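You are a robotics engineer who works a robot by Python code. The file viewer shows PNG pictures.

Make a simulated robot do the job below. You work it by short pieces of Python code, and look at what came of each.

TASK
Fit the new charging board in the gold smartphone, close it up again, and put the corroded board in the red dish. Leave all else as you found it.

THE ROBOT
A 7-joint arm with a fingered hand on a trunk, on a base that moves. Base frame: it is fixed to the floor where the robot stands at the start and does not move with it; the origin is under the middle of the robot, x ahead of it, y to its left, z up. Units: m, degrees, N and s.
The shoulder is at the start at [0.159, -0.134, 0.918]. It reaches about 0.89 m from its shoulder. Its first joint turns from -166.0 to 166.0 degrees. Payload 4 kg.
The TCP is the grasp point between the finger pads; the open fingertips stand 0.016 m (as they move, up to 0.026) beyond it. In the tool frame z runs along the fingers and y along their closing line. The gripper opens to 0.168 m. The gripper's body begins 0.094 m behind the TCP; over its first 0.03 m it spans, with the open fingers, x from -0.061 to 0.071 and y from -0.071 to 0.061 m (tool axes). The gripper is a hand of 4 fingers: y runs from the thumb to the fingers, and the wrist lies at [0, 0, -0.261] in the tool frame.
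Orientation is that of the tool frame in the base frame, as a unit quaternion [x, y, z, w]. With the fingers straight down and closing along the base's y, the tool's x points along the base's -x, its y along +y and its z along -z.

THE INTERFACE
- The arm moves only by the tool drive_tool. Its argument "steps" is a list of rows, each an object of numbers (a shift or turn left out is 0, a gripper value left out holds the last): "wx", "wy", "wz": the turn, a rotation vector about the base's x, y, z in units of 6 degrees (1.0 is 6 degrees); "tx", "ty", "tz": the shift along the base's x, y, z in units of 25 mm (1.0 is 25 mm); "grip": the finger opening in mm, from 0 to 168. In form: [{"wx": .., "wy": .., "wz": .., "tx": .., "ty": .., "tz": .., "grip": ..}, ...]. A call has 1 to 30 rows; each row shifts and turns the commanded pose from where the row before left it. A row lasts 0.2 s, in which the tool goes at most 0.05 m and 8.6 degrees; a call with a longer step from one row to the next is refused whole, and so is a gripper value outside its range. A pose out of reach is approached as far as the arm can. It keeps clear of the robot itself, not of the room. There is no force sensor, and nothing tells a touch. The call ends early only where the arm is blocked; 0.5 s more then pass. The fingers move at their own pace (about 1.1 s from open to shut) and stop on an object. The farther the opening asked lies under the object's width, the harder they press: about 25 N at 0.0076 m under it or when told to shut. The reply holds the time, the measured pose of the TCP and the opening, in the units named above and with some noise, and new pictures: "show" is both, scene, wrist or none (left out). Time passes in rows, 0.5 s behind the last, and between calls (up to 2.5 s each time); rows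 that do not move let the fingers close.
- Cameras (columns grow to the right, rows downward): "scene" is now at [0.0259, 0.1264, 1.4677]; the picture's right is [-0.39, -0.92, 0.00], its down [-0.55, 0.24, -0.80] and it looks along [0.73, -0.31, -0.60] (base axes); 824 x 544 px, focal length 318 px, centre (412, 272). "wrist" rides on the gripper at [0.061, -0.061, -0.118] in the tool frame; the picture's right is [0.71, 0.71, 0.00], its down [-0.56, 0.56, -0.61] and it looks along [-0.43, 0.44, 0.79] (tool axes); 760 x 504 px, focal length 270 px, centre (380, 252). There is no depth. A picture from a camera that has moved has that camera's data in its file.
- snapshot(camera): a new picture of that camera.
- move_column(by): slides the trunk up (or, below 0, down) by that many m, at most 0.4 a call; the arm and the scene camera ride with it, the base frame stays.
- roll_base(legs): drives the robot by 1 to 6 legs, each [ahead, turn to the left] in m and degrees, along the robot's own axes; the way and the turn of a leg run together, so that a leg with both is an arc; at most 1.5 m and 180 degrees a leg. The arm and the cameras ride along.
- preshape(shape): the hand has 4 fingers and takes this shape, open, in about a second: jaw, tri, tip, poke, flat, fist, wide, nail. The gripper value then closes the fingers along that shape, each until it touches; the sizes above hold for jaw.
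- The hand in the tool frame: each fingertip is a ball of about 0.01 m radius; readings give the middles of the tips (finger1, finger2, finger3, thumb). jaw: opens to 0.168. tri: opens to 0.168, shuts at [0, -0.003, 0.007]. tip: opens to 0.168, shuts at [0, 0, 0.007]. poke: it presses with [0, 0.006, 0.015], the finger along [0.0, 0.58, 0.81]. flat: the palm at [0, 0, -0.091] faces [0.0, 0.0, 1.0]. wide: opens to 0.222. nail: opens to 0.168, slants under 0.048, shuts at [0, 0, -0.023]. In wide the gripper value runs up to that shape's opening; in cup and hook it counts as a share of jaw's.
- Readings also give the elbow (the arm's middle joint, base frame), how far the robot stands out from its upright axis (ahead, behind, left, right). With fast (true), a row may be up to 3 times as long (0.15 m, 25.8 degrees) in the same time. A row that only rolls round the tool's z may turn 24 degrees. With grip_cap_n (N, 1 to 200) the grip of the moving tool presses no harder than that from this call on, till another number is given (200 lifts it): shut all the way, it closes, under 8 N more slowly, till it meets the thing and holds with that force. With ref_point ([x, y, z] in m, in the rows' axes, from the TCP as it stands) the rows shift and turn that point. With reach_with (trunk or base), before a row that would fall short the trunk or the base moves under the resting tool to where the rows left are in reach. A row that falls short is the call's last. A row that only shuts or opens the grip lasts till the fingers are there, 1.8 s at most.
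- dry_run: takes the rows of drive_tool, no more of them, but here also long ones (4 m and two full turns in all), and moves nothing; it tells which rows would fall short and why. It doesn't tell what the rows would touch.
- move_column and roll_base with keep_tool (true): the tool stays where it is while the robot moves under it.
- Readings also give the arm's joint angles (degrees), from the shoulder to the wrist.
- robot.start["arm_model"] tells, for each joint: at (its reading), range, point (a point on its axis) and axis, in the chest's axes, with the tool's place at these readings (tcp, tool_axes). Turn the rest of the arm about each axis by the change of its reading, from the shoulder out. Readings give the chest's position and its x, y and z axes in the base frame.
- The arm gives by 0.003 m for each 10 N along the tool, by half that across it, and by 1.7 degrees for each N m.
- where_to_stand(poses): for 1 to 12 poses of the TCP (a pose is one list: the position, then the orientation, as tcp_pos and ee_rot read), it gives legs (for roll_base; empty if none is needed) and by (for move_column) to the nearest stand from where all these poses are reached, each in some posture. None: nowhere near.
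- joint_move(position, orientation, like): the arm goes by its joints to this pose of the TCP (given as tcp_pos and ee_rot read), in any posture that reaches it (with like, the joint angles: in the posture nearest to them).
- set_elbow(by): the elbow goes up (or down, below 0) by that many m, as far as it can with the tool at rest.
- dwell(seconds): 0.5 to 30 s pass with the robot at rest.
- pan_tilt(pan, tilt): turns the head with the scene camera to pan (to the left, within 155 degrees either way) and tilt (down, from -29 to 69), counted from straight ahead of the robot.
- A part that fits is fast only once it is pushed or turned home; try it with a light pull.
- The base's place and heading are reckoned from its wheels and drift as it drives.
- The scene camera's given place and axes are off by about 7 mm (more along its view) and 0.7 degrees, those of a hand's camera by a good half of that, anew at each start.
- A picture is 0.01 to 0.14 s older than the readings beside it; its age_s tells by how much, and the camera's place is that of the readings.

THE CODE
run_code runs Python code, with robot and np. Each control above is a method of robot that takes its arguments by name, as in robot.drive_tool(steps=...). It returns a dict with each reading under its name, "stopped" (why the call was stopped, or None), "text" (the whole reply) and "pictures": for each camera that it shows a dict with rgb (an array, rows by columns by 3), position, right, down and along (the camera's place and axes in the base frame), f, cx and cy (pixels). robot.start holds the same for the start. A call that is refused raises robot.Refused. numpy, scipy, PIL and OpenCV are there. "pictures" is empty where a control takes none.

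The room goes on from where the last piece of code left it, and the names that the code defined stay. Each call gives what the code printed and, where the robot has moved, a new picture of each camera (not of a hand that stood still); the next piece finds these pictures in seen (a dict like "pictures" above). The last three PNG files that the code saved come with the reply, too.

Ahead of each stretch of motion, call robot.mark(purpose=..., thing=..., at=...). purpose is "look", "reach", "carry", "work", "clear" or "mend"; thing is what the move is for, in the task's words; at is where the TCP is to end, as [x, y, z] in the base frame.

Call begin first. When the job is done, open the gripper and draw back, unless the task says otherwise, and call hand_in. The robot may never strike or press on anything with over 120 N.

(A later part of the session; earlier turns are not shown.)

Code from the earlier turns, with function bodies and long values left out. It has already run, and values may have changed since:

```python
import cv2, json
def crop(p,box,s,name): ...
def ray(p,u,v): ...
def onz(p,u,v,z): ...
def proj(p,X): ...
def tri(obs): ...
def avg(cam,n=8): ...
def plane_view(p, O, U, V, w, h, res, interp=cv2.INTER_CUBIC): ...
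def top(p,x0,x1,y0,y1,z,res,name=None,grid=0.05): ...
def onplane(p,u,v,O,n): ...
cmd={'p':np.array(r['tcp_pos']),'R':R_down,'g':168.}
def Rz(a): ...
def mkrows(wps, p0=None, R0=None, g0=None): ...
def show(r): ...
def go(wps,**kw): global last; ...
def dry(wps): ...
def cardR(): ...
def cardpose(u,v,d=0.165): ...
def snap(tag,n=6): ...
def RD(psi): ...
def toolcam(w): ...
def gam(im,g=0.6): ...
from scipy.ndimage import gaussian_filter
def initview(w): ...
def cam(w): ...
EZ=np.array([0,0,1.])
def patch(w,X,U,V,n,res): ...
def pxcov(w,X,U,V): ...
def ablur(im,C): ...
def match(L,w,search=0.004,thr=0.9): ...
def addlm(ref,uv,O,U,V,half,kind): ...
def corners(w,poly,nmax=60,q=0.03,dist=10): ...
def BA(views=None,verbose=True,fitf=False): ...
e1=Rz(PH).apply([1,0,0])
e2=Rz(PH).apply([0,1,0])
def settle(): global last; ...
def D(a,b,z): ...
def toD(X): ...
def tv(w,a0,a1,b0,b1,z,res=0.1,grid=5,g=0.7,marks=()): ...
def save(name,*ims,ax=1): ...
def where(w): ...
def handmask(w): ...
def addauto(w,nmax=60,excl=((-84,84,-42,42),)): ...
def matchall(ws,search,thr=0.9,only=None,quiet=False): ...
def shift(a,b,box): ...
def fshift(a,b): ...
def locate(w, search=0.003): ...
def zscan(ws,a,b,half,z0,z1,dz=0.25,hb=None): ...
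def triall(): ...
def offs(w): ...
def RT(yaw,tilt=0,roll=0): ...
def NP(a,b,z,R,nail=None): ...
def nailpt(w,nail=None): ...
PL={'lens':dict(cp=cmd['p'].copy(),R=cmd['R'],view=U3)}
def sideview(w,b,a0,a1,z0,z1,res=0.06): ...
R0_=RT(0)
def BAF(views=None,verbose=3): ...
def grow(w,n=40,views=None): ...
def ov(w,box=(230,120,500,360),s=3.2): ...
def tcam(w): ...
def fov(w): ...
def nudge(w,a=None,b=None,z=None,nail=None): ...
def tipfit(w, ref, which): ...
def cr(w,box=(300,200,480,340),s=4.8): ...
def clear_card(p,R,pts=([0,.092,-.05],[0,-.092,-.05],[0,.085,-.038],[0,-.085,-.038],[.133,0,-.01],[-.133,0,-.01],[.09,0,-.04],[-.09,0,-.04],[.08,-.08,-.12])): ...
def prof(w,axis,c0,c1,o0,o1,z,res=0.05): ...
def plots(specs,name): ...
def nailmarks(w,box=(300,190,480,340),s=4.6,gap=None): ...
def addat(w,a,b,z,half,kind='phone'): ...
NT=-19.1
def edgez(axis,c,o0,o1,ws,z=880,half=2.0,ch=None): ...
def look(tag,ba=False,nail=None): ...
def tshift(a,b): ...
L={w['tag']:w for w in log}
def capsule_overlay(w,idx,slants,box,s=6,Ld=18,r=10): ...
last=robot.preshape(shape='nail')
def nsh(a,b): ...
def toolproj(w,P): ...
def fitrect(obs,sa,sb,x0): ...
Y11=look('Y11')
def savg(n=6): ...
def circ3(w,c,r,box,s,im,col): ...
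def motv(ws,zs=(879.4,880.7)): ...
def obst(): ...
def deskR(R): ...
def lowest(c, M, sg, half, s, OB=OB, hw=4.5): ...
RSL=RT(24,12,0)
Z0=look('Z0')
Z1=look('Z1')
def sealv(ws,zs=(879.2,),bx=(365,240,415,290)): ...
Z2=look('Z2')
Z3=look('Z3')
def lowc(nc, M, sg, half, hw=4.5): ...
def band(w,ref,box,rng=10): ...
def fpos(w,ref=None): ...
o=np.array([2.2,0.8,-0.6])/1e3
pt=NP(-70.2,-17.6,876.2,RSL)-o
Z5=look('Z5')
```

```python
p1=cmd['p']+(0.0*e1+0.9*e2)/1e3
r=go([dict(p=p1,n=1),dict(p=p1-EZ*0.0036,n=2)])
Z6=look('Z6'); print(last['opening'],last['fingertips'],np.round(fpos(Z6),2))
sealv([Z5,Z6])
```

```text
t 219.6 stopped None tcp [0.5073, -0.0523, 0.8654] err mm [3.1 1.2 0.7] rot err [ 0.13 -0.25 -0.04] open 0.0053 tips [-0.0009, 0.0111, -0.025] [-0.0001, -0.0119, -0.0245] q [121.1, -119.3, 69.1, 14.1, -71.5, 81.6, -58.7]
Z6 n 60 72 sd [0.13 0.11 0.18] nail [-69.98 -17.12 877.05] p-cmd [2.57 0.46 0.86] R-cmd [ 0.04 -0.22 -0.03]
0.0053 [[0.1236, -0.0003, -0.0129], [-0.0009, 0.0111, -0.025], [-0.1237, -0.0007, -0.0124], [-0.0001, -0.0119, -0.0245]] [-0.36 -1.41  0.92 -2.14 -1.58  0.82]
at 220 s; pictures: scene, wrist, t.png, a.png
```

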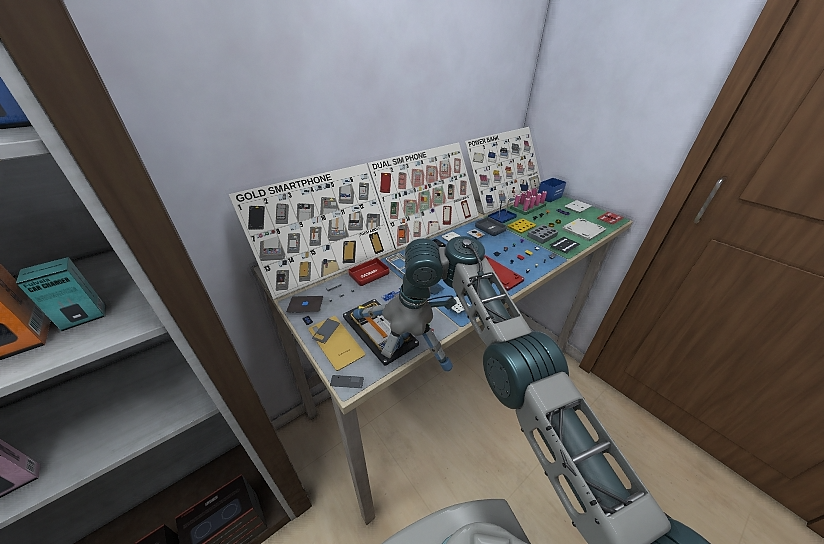

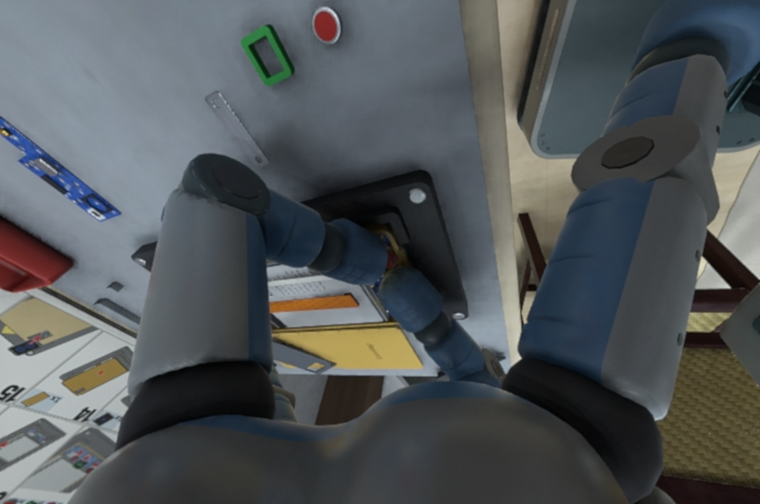

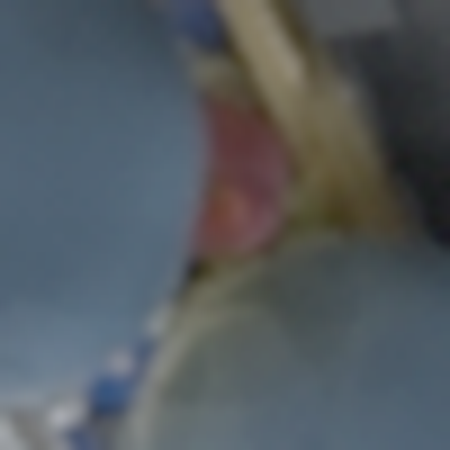

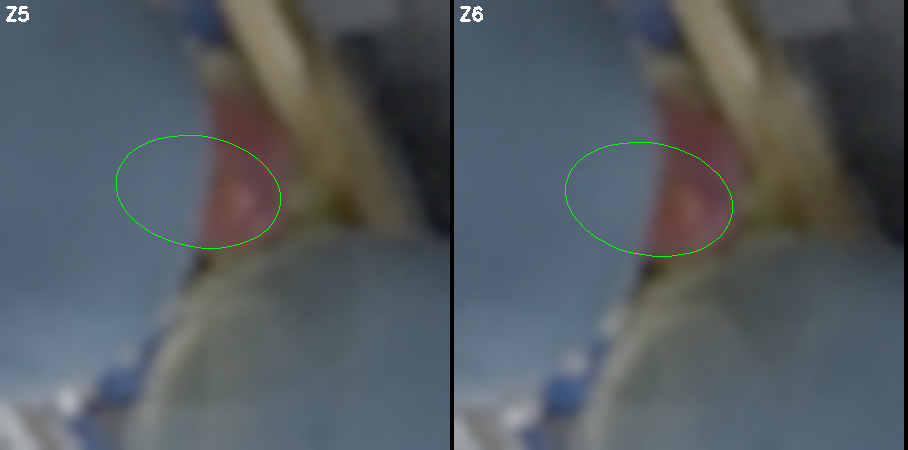

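```python
r=go([dict(g=0,n=1),dict(n=3)],grip_cap_n=5)
Z7=look('Z7'); f=fpos(Z7); print(last['opening'],last['fingertips'],np.round(f,2),'gap',14.3+f[3]-f[0])
sealv([Z6,Z7])
```

```text
t 220.9 stopped None tcp [0.5071, -0.0518, 0.8651] err mm [2.9 1.7 0.4] rot err [ 0.13 -0.25 -0.04] open 0.0009 tips [0.0003, 0.0084, -0.0248] [-0.0006, -0.0098, -0.0231] q [121.1, -119.3, 69.1, 14.1, -71.5, 81.7, -58.7]
Z7 n 62 73 sd [0.11 0.1  0.17] nail [-70.07 -16.58 876.78] p-cmd [2.33 0.95 0.59] R-cmd [ 0.02 -0.17  0.01]
0.0009 [[0.1115, -0.0006, -0.0022], [0.0003, 0.0084, -0.0248], [-0.1112, 0.0003, -0.0017], [-0.0006, -0.0098, -0.0231]] [ 2.07 -1.37  0.91 -3.97 -1.66  0.84] gap 8.255288523378209
at 221 s; pictures: scene, wrist, t.png, a.png
```

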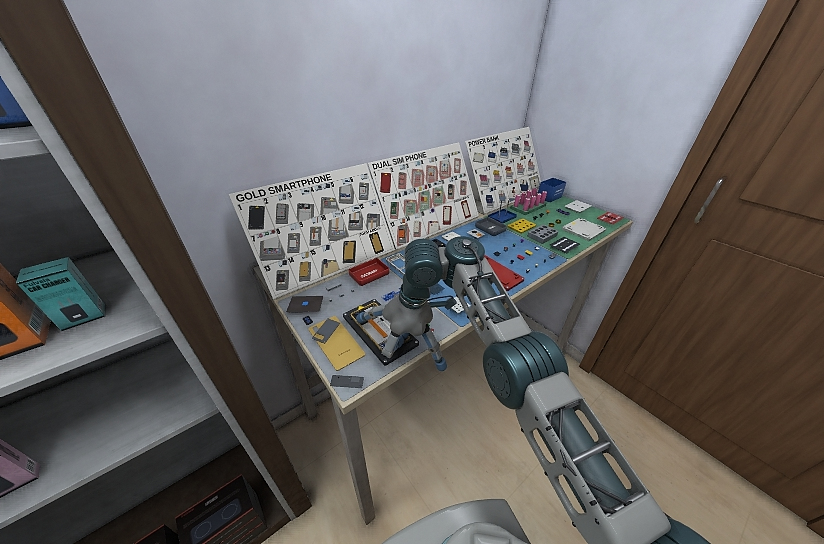

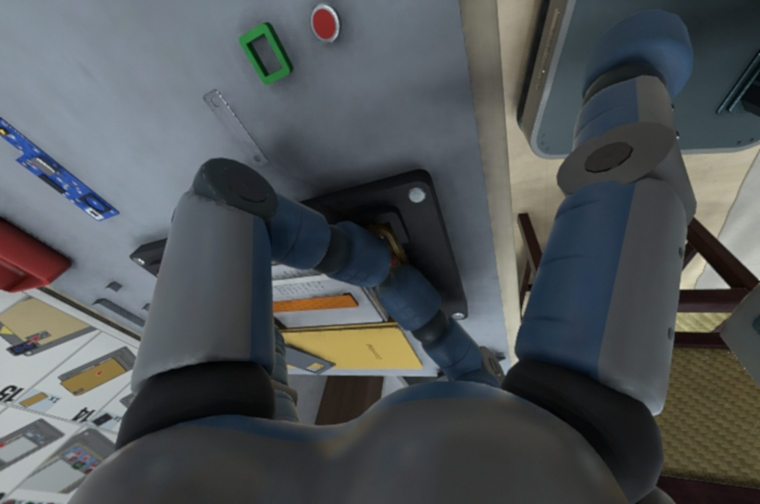

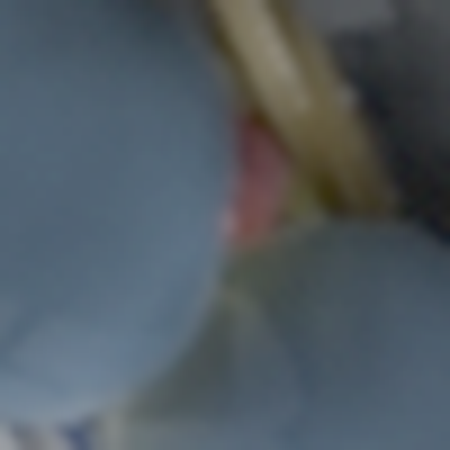

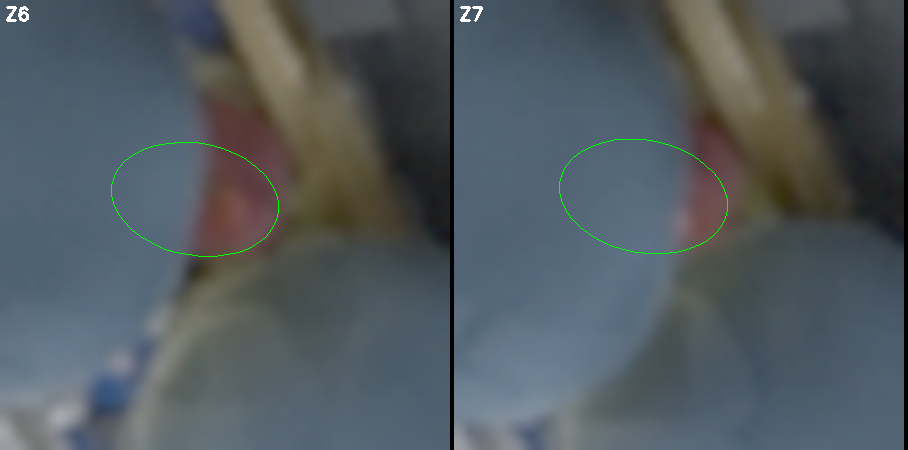

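```python
p0=cmd['p'].copy()
robot.mark(purpose='work',thing='pink microphone seal',at=list(p0+EZ*0.012))
r=go([dict(p=p0+EZ*0.0062,n=3)])
Z8=look('Z8'); f=fpos(Z8); print(last['opening'],last['fingertips'],np.round(f,2),'gap',14.3+f[3]-f[0])
dz=nailpt(Z8)[2]-nailpt(Z7)[2]
sealv([Z7,Z8],(879.2,879.2+dz))
```

```text
t 222.0 stopped None tcp [0.5058, -0.0527, 0.8668] err mm [ 1.6  0.8 -4.1] rot err [ 0.19 -0.1  -0.03] open 0.0 tips [-0.0002, 0.0092, -0.024] [-0.0003, -0.009, -0.0225] q [121.0, -119.1, 68.4, 14.9, -71.6, 81.6, -58.5]
Z8 n 62 77 sd [0.11 0.1  0.17] nail [-70.76 -17.7  879.76] p-cmd [ 1.94 -0.29 -2.63] R-cmd [ 0.09 -0.12 -0.06]
0.0 [[0.1084, 0.0007, -0.0013], [-0.0002, 0.0092, -0.024], [-0.1052, 0.0003, 0.0017], [-0.0003, -0.009, -0.0225]] [ 2.29 -1.32  0.9  -3.99 -0.65  0.81] gap 8.0174131029963
at 222 s; pictures: scene, wrist, t.png, a.png
```

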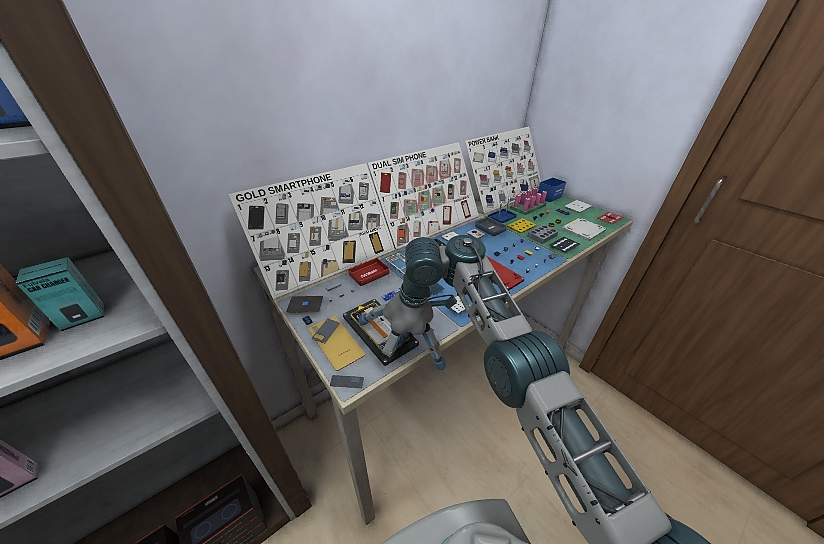

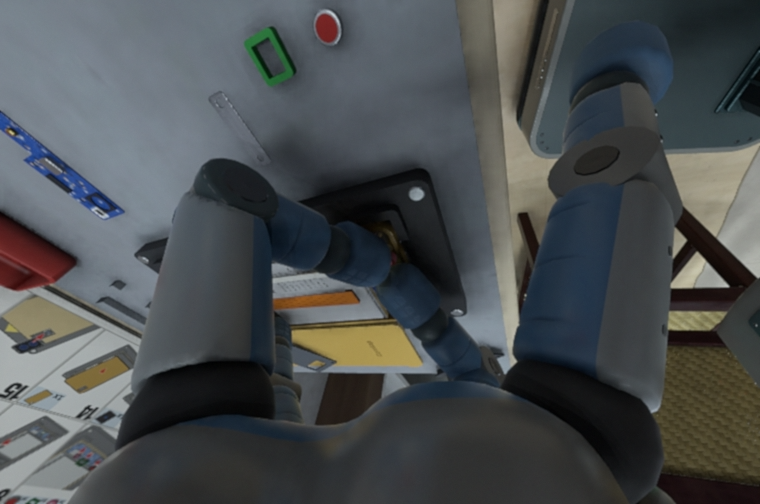

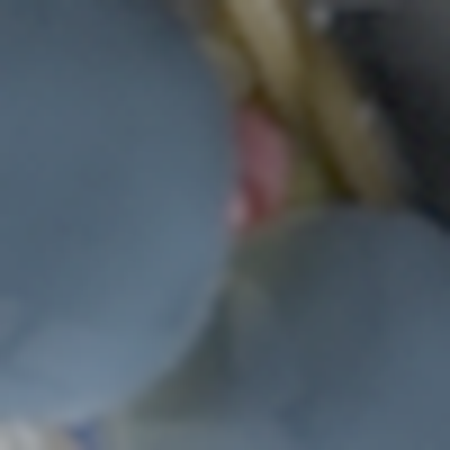

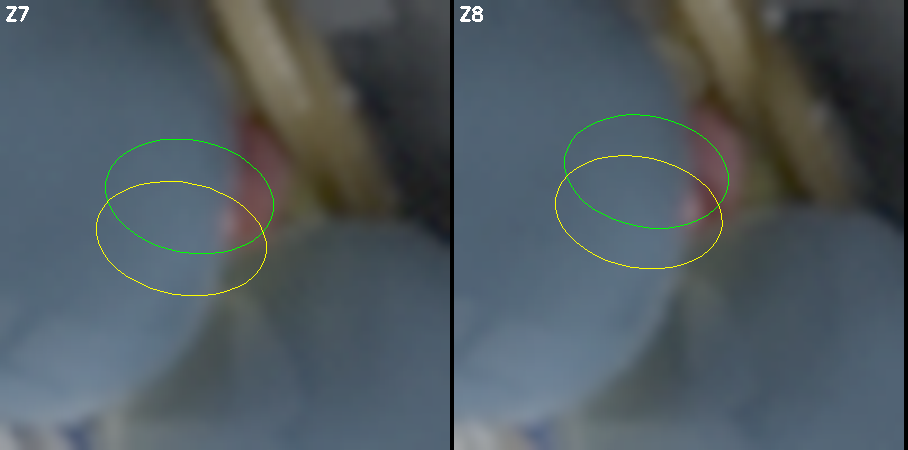

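```python
r=go([dict(n=1),dict(p=p0+EZ*0.014,n=3)],grip_cap_n=3)
Z9=look('Z9'); f=fpos(Z9); print(last['opening'],last['fingertips'],np.round(f,2),'gap',14.3+f[3]-f[0])
dz=nailpt(Z9)[2]-nailpt(Z7)[2]
sealv([Z8,Z9],(879.2,879.2+dz),bx=(365,230,415,280))
```

```text
t 223.1 stopped None tcp [0.5054, -0.0527, 0.8765] err mm [ 1.2  0.8 -2.2] rot err [ 0.27 -0.32 -0.03] open 0.0 tips [-0.0002, 0.0092, -0.024] [-0.0003, -0.009, -0.0225] q [120.2, -118.5, 66.8, 16.4, -71.6, 81.7, -58.4]
Z9 n 63 78 sd [0.11 0.11 0.19] nail [-70.89 -17.59 887.22] p-cmd [ 1.78 -0.22 -2.97] R-cmd [ 0.1  -0.14 -0.01]
0.0 [[0.1112, -0.0003, -0.0017], [-0.0002, 0.0092, -0.024], [-0.1107, -0.0004, -0.0026], [-0.0003, -0.009, -0.0225]] [ 2.11 -1.3   0.9  -4.   -0.73  0.81] gap 8.18830704980765
at 223 s; pictures: scene, wrist, t.png, a.png
```

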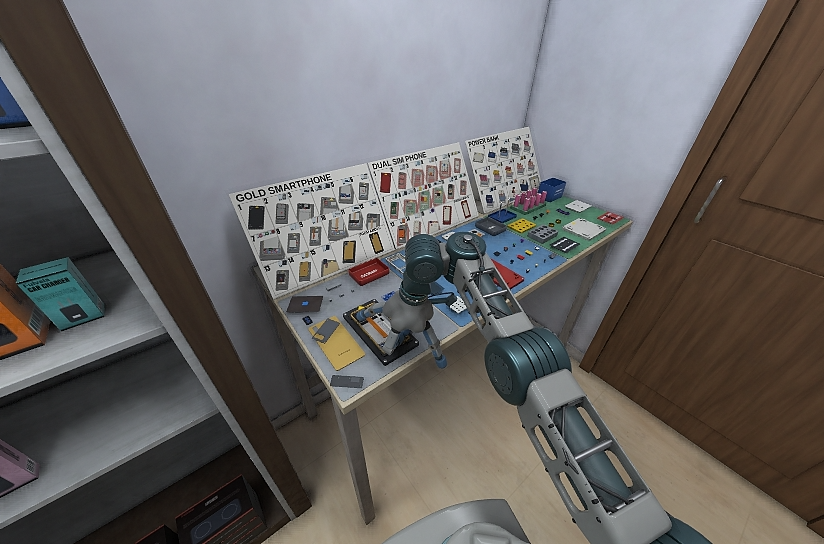

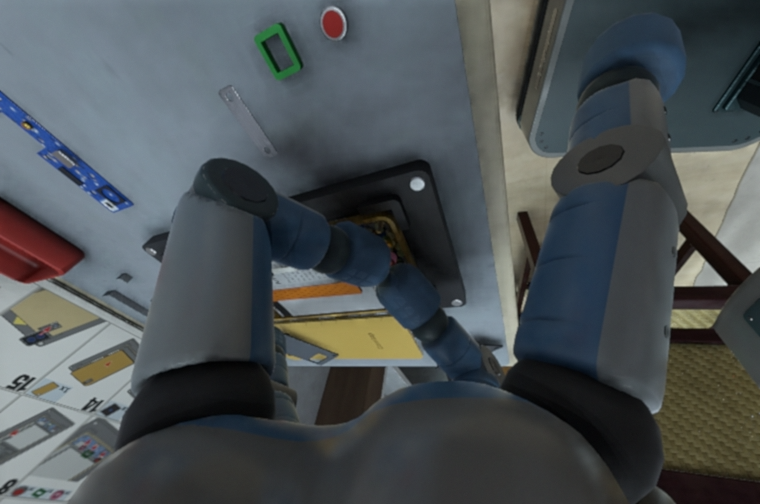

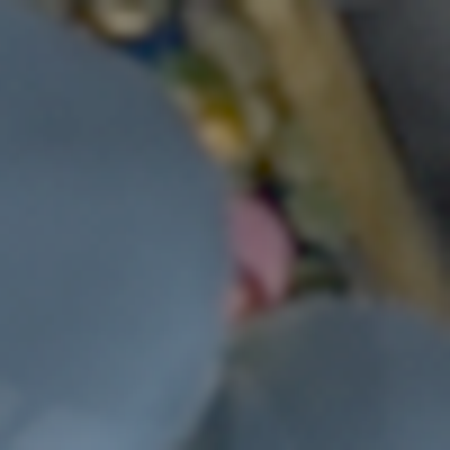

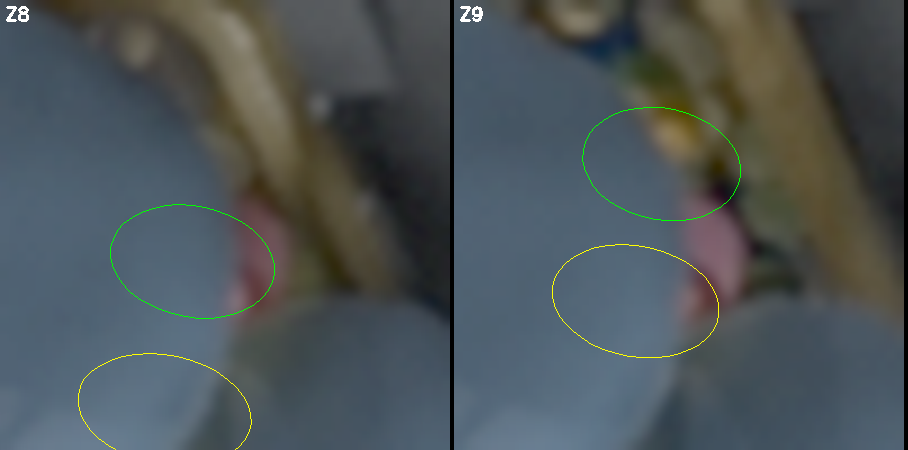

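```python
PL['seal']=dict(grip=Z7,lift=Z9,orig=Z0,R=RSL)
RQ=RT(0,12,0)
o=np.array([2.0,1.3,-1.6])/1e3
pt=NP(-78,-137,863.8,RQ)-o
robot.mark(purpose='carry',thing='pink microphone seal',at=list(pt))
wps=[dict(p=NP(-71,-28,891,RT(21,12))-o,R=RT(21,12),n=1),dict(p=NP(-76,-110,889,RT(3,12))-o,R=RT(3,12),step=0.021),dict(p=NP(-78,-134,881,RQ)-o,R=RQ,step=0.013),dict(p=NP(-78,-137,870,RQ)-o,step=0.007),dict(p=pt,step=0.004)]
r=go(wps)
Z10=look('Z10'); f=fpos(Z10); print(last['opening'],last['fingertips'],np.round(f,2),'gap',14.3+f[3]-f[0])
save('a.png',*[np.array(crop(gam(w['rgb'],0.5),(360,235,420,295),8,'/tmp/t.png')) for w in (Z9,Z10)])
```

```text
t 225.6 stopped None tcp [0.5287, -0.1718, 0.8509] err mm [ 0.7  1.4 -3. ] rot err [ 0.05 -0.15  0.34] open 0.0001 tips [-0.0002, 0.0092, -0.024] [-0.0004, -0.0105, -0.023] q [120.9, -108.3, 73.5, 8.6, -63.4, 83.8, -53.9]
Z10 n 9 60 sd [0.28 0.17 0.21] nail [ -78.25 -137.92  863.12] p-cmd [ 1.99  0.36 -2.28] R-cmd [ 0.   -0.03  0.3 ]
0.0001 [[0.1112, -0.0003, -0.0017], [-0.0002, 0.0092, -0.024], [-0.1107, -0.0004, -0.0026], [-0.0004, -0.0105, -0.023]] [ 2.3   0.03  0.93 -3.69 -0.62  0.94] gap 8.30979446934824
at 226 s; pictures: scene, wrist, t.png, a.png
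```

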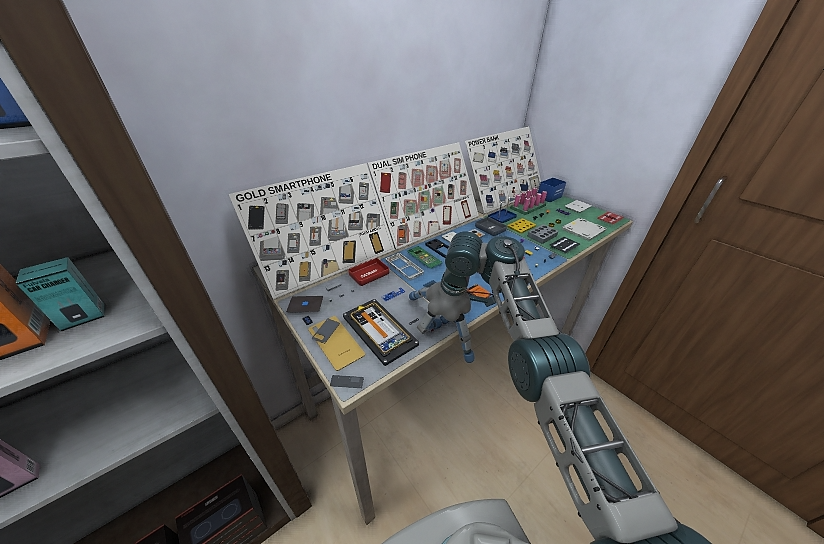

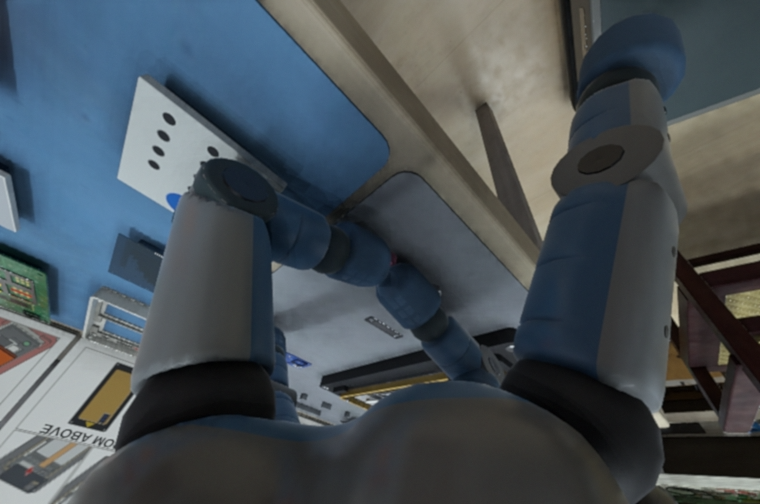

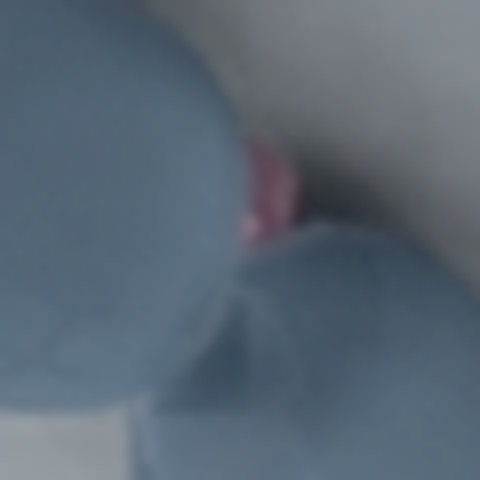

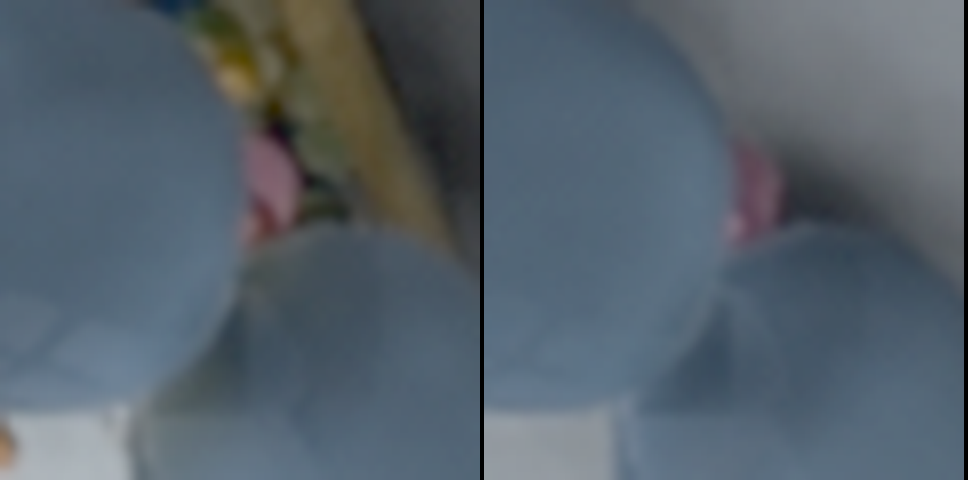

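```python
PL['seal'].update(cp=cmd['p'].copy(),view=Z10,R=RQ)
robot.mark(purpose='clear',thing='pink microphone seal',at=list(cmd['p']+EZ*0.06))
r=go([dict(p=cmd['p']-EZ*0.0005,n=1),dict(g=7,n=1),dict(n=1),dict(p=cmd['p']+EZ*0.008,n=1),dict(p=NP(-76,-125,895,RQ)-o,step=0.014)])
Z11=look('Z11'); PL['seal']['after']=Z11
save('a.png',tv(Z11,-100,-50,-150,-92,865.0,res=0.08))
save('b.png',tv(L['mat1'],160,290,-200,-30,883,res=0.25,grid=10),tv(L['mat1'],160,290,-200,-30,863.5,res=0.25,grid=10))
```

```text
t 227.7 stopped None tcp [0.5284, -0.1602, 0.8823] err mm [ 1.5  0.9 -2.8] rot err [-0.07 -0.17  0.32] open 0.007 tips [0.0004, 0.0127, -0.0228] [-0.0004, -0.0133, -0.0238] q [119.1, -108.0, 66.9, 14.8, -63.3, 84.1, -52.4]
Z11 n 53 74 sd [0.1  0.04 0.12] nail [ -76.8 -125.8  894.3] p-cmd [ 1.46  0.32 -2.3 ] R-cmd [-0.04 -0.14  0.26]
at 228 s; pictures: scene, wrist, a.png, b.png
```

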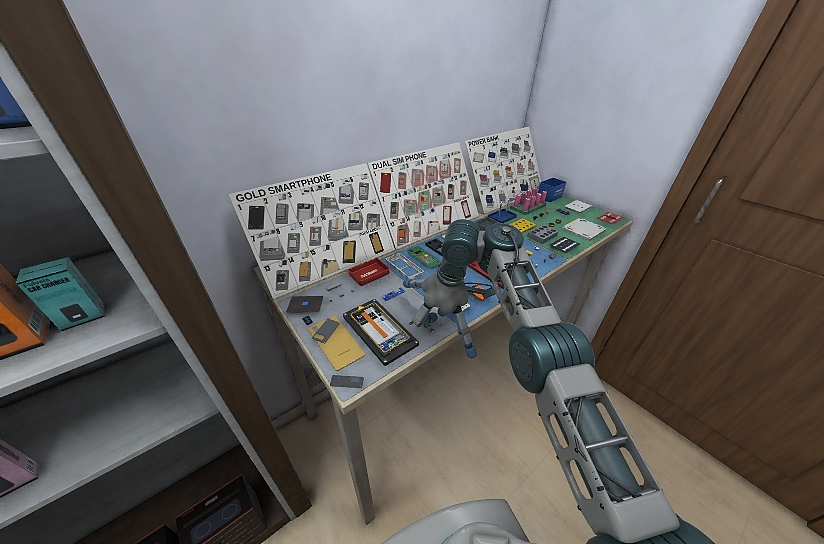

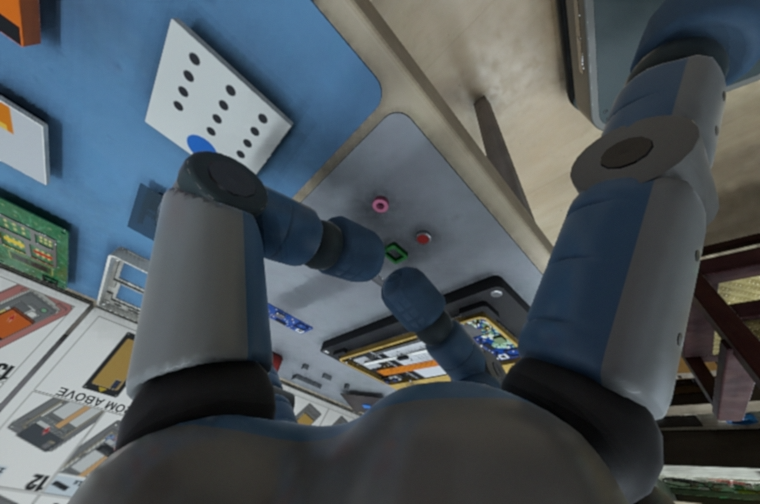

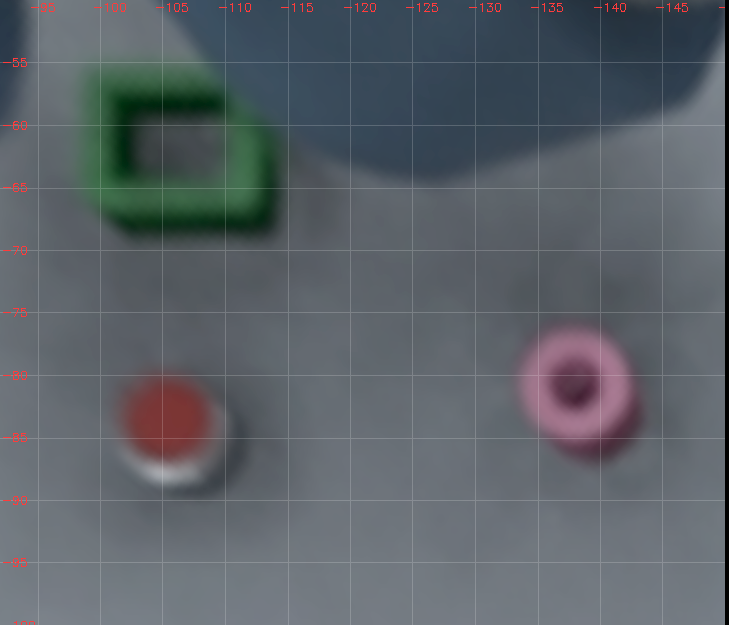

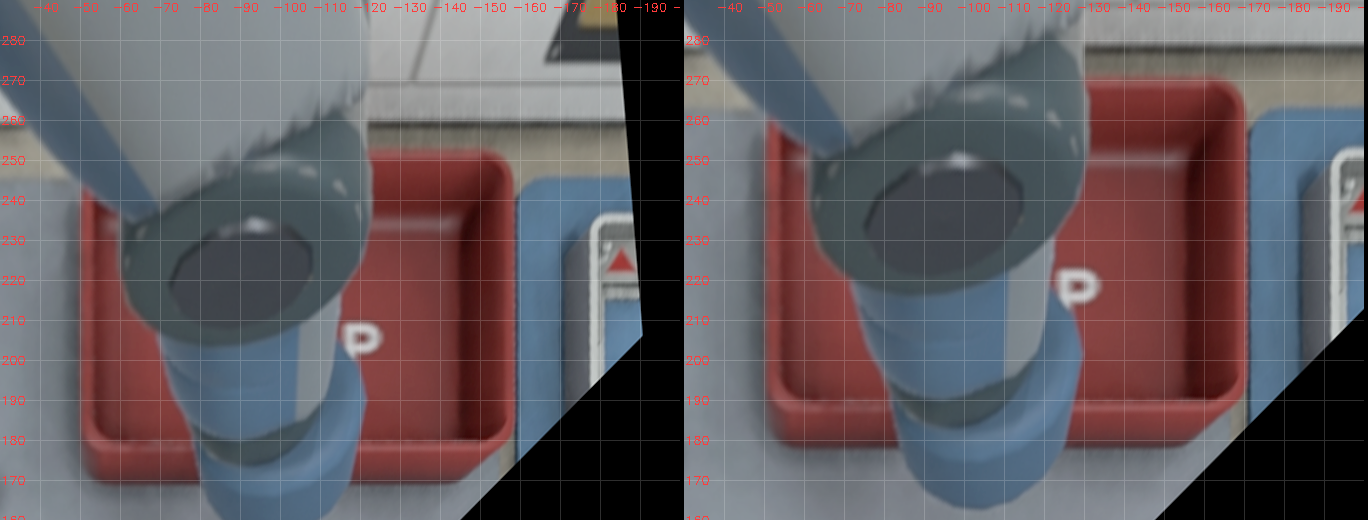

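```python
o=np.array([2.4,0.3,-0.8])/1e3
robot.mark(purpose='reach',thing='corroded charging board',at=list(NP(-72.4,-8.1,876.2,R0_,NT)))
r=go([dict(p=D(-74,-90,912)-o,R=RT(0,8),step=0.025),dict(p=D(-72,-12,922)-o,R=R0_,step=0.027)])
last=robot.preshape(shape='tip'); cmd['g']=168
r=go([dict(p=NP(-72.4,-8.1,896,R0_,NT)-o,g=11.5,n=4),dict(p=NP(-72.4,-8.1,886,R0_,NT)-o,n=4),dict(n=2)],grip_cap_n=200)
O0=look('O0'); print(last['opening'],last['fingertips'])
save('a.png',cr(O0,(320,170,450,290),6))
save('b.png',tv(O0,-85,-50,-40,40,878.3,res=0.08),tv(O0,-85,-50,-40,40,875.4,res=0.08),ax=0)
```

```text
t 229.1 stopped None tcp [0.4999, -0.0486, 0.9199] err mm [ 0.8  1.9 -2.9] rot err [-0.08 -0.24  0.02] open 0.007 tips [0.0004, 0.0127, -0.0228] [-0.0004, -0.0133, -0.0238] q [99.1, -105.8, 48.5, 41.2, -52.8, 90.2, -45.2]
t 232.5 stopped None tcp [0.4993, -0.0448, 0.9024] err mm [ 1.6  2.  -3.5] rot err [-0.08 -0.24  0.15] open 0.012 tips [-0.0005, 0.017, 0.0063] [0.0, -0.0161, 0.0071] q [102.6, -109.3, 52.8, 36.9, -54.5, 90.0, -43.7]
O0 n 48 56 sd [0.08 0.09 0.11] nail [-72.33  -7.22 884.11] p-cmd [ 2.17  1.18 -2.69] R-cmd [-0.06 -0.21  0.01]
0.012 [[0.1241, -0.0003, -0.0132], [-0.0005, 0.017, 0.0063], [-0.1234, 0.0004, -0.0127], [0.0, -0.0161, 0.0071]]
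at 232 s; pictures: scene, wrist, t.png, a.png, b.png
```

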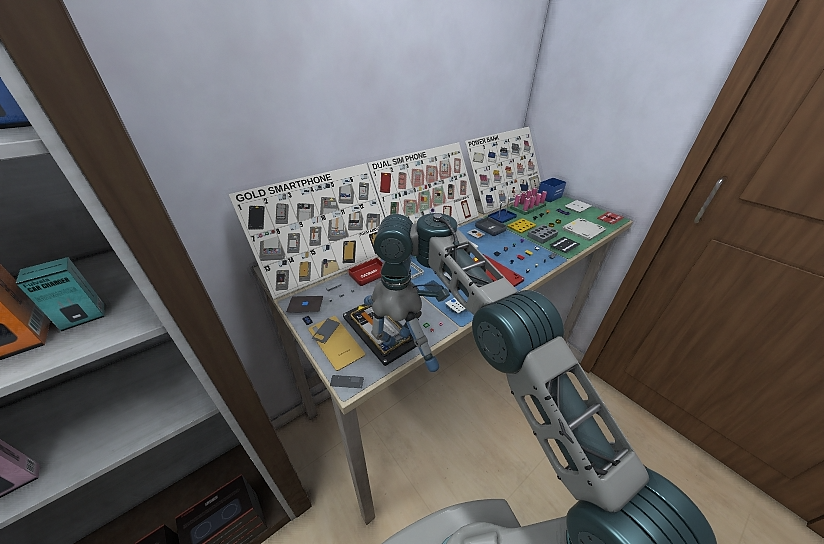

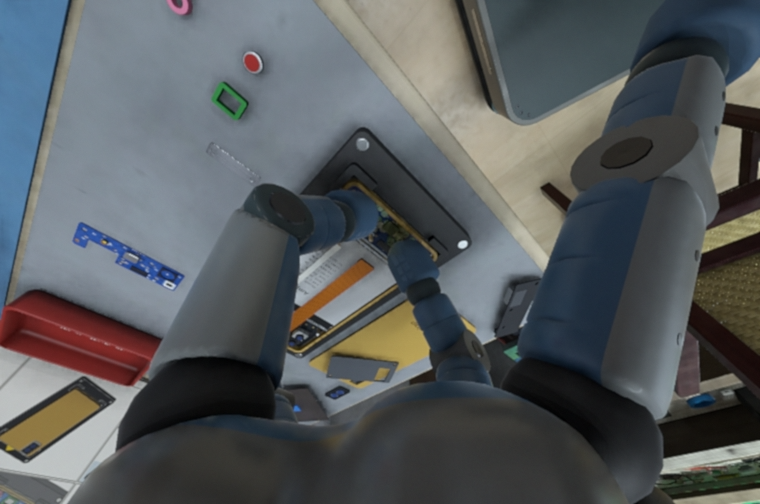

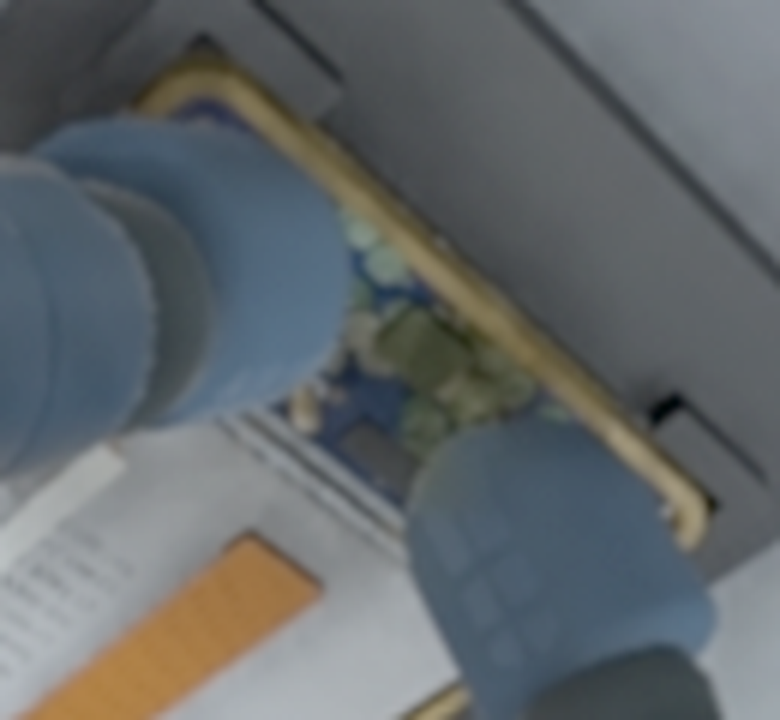

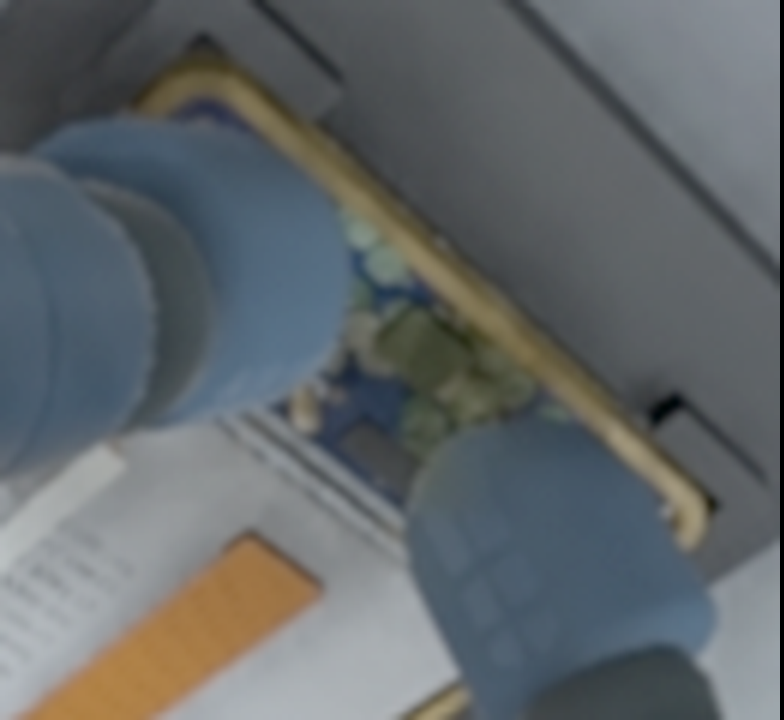

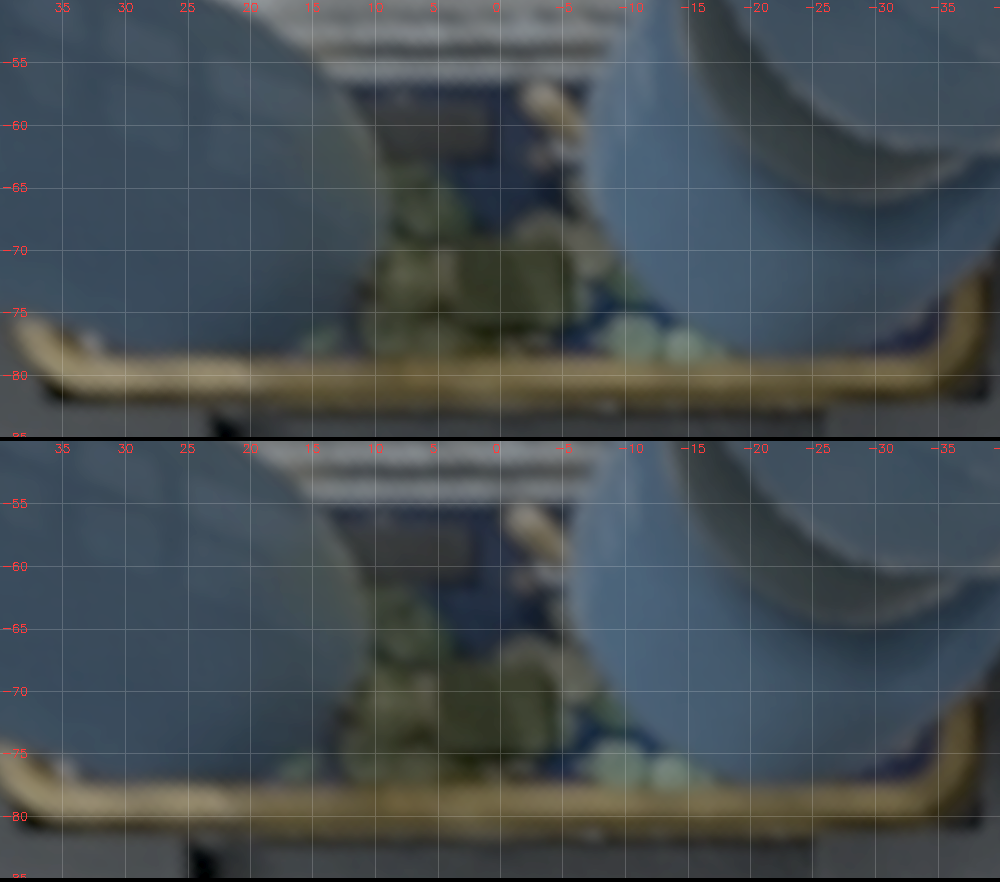

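```python
pt=nudge(O0,-72.6,-8.0,874.6,nail=NT)
r=go([dict(p=pt+EZ*0.003,step=0.004),dict(p=pt,n=2)])
O1=look('O1'); print(last['opening'],last['fingertips'])
def tsh(a,b): return shift(a,b,(322,198,352,232)),shift(a,b,(408,272,436,300))
print(tsh(O0,O1))
save('a.png',cr(O0,(320,170,450,310),4),cr(O1,(320,170,450,310),4))
```

```text
t 233.5 stopped None tcp [0.5, -0.0457, 0.8945] err mm [ 2.3  1.9 -1.9] rot err [-0.08 -0.24  0.15] open 0.0105 tips [0.0004, 0.0149, 0.007] [-0.0001, -0.0152, 0.0072] q [104.2, -110.6, 55.0, 34.7, -55.4, 90.0, -43.2]
O1 n 38 41 sd [0.08 0.09 0.11] nail [-72.52  -7.85 875.29] p-cmd [ 2.22  1.34 -2.  ] R-cmd [-0.04 -0.19  0.03]
0.0105 [[0.1241, -0.0003, -0.0132], [0.0004, 0.0149, 0.007], [-0.1243, 0.0006, -0.012], [-0.0001, -0.0152, 0.0072]]
((array([4.26, 3.68]), 0.96), (array([-2.34, -1.64]), 0.97))
at 234 s; pictures: scene, wrist, t.png, a.png
```

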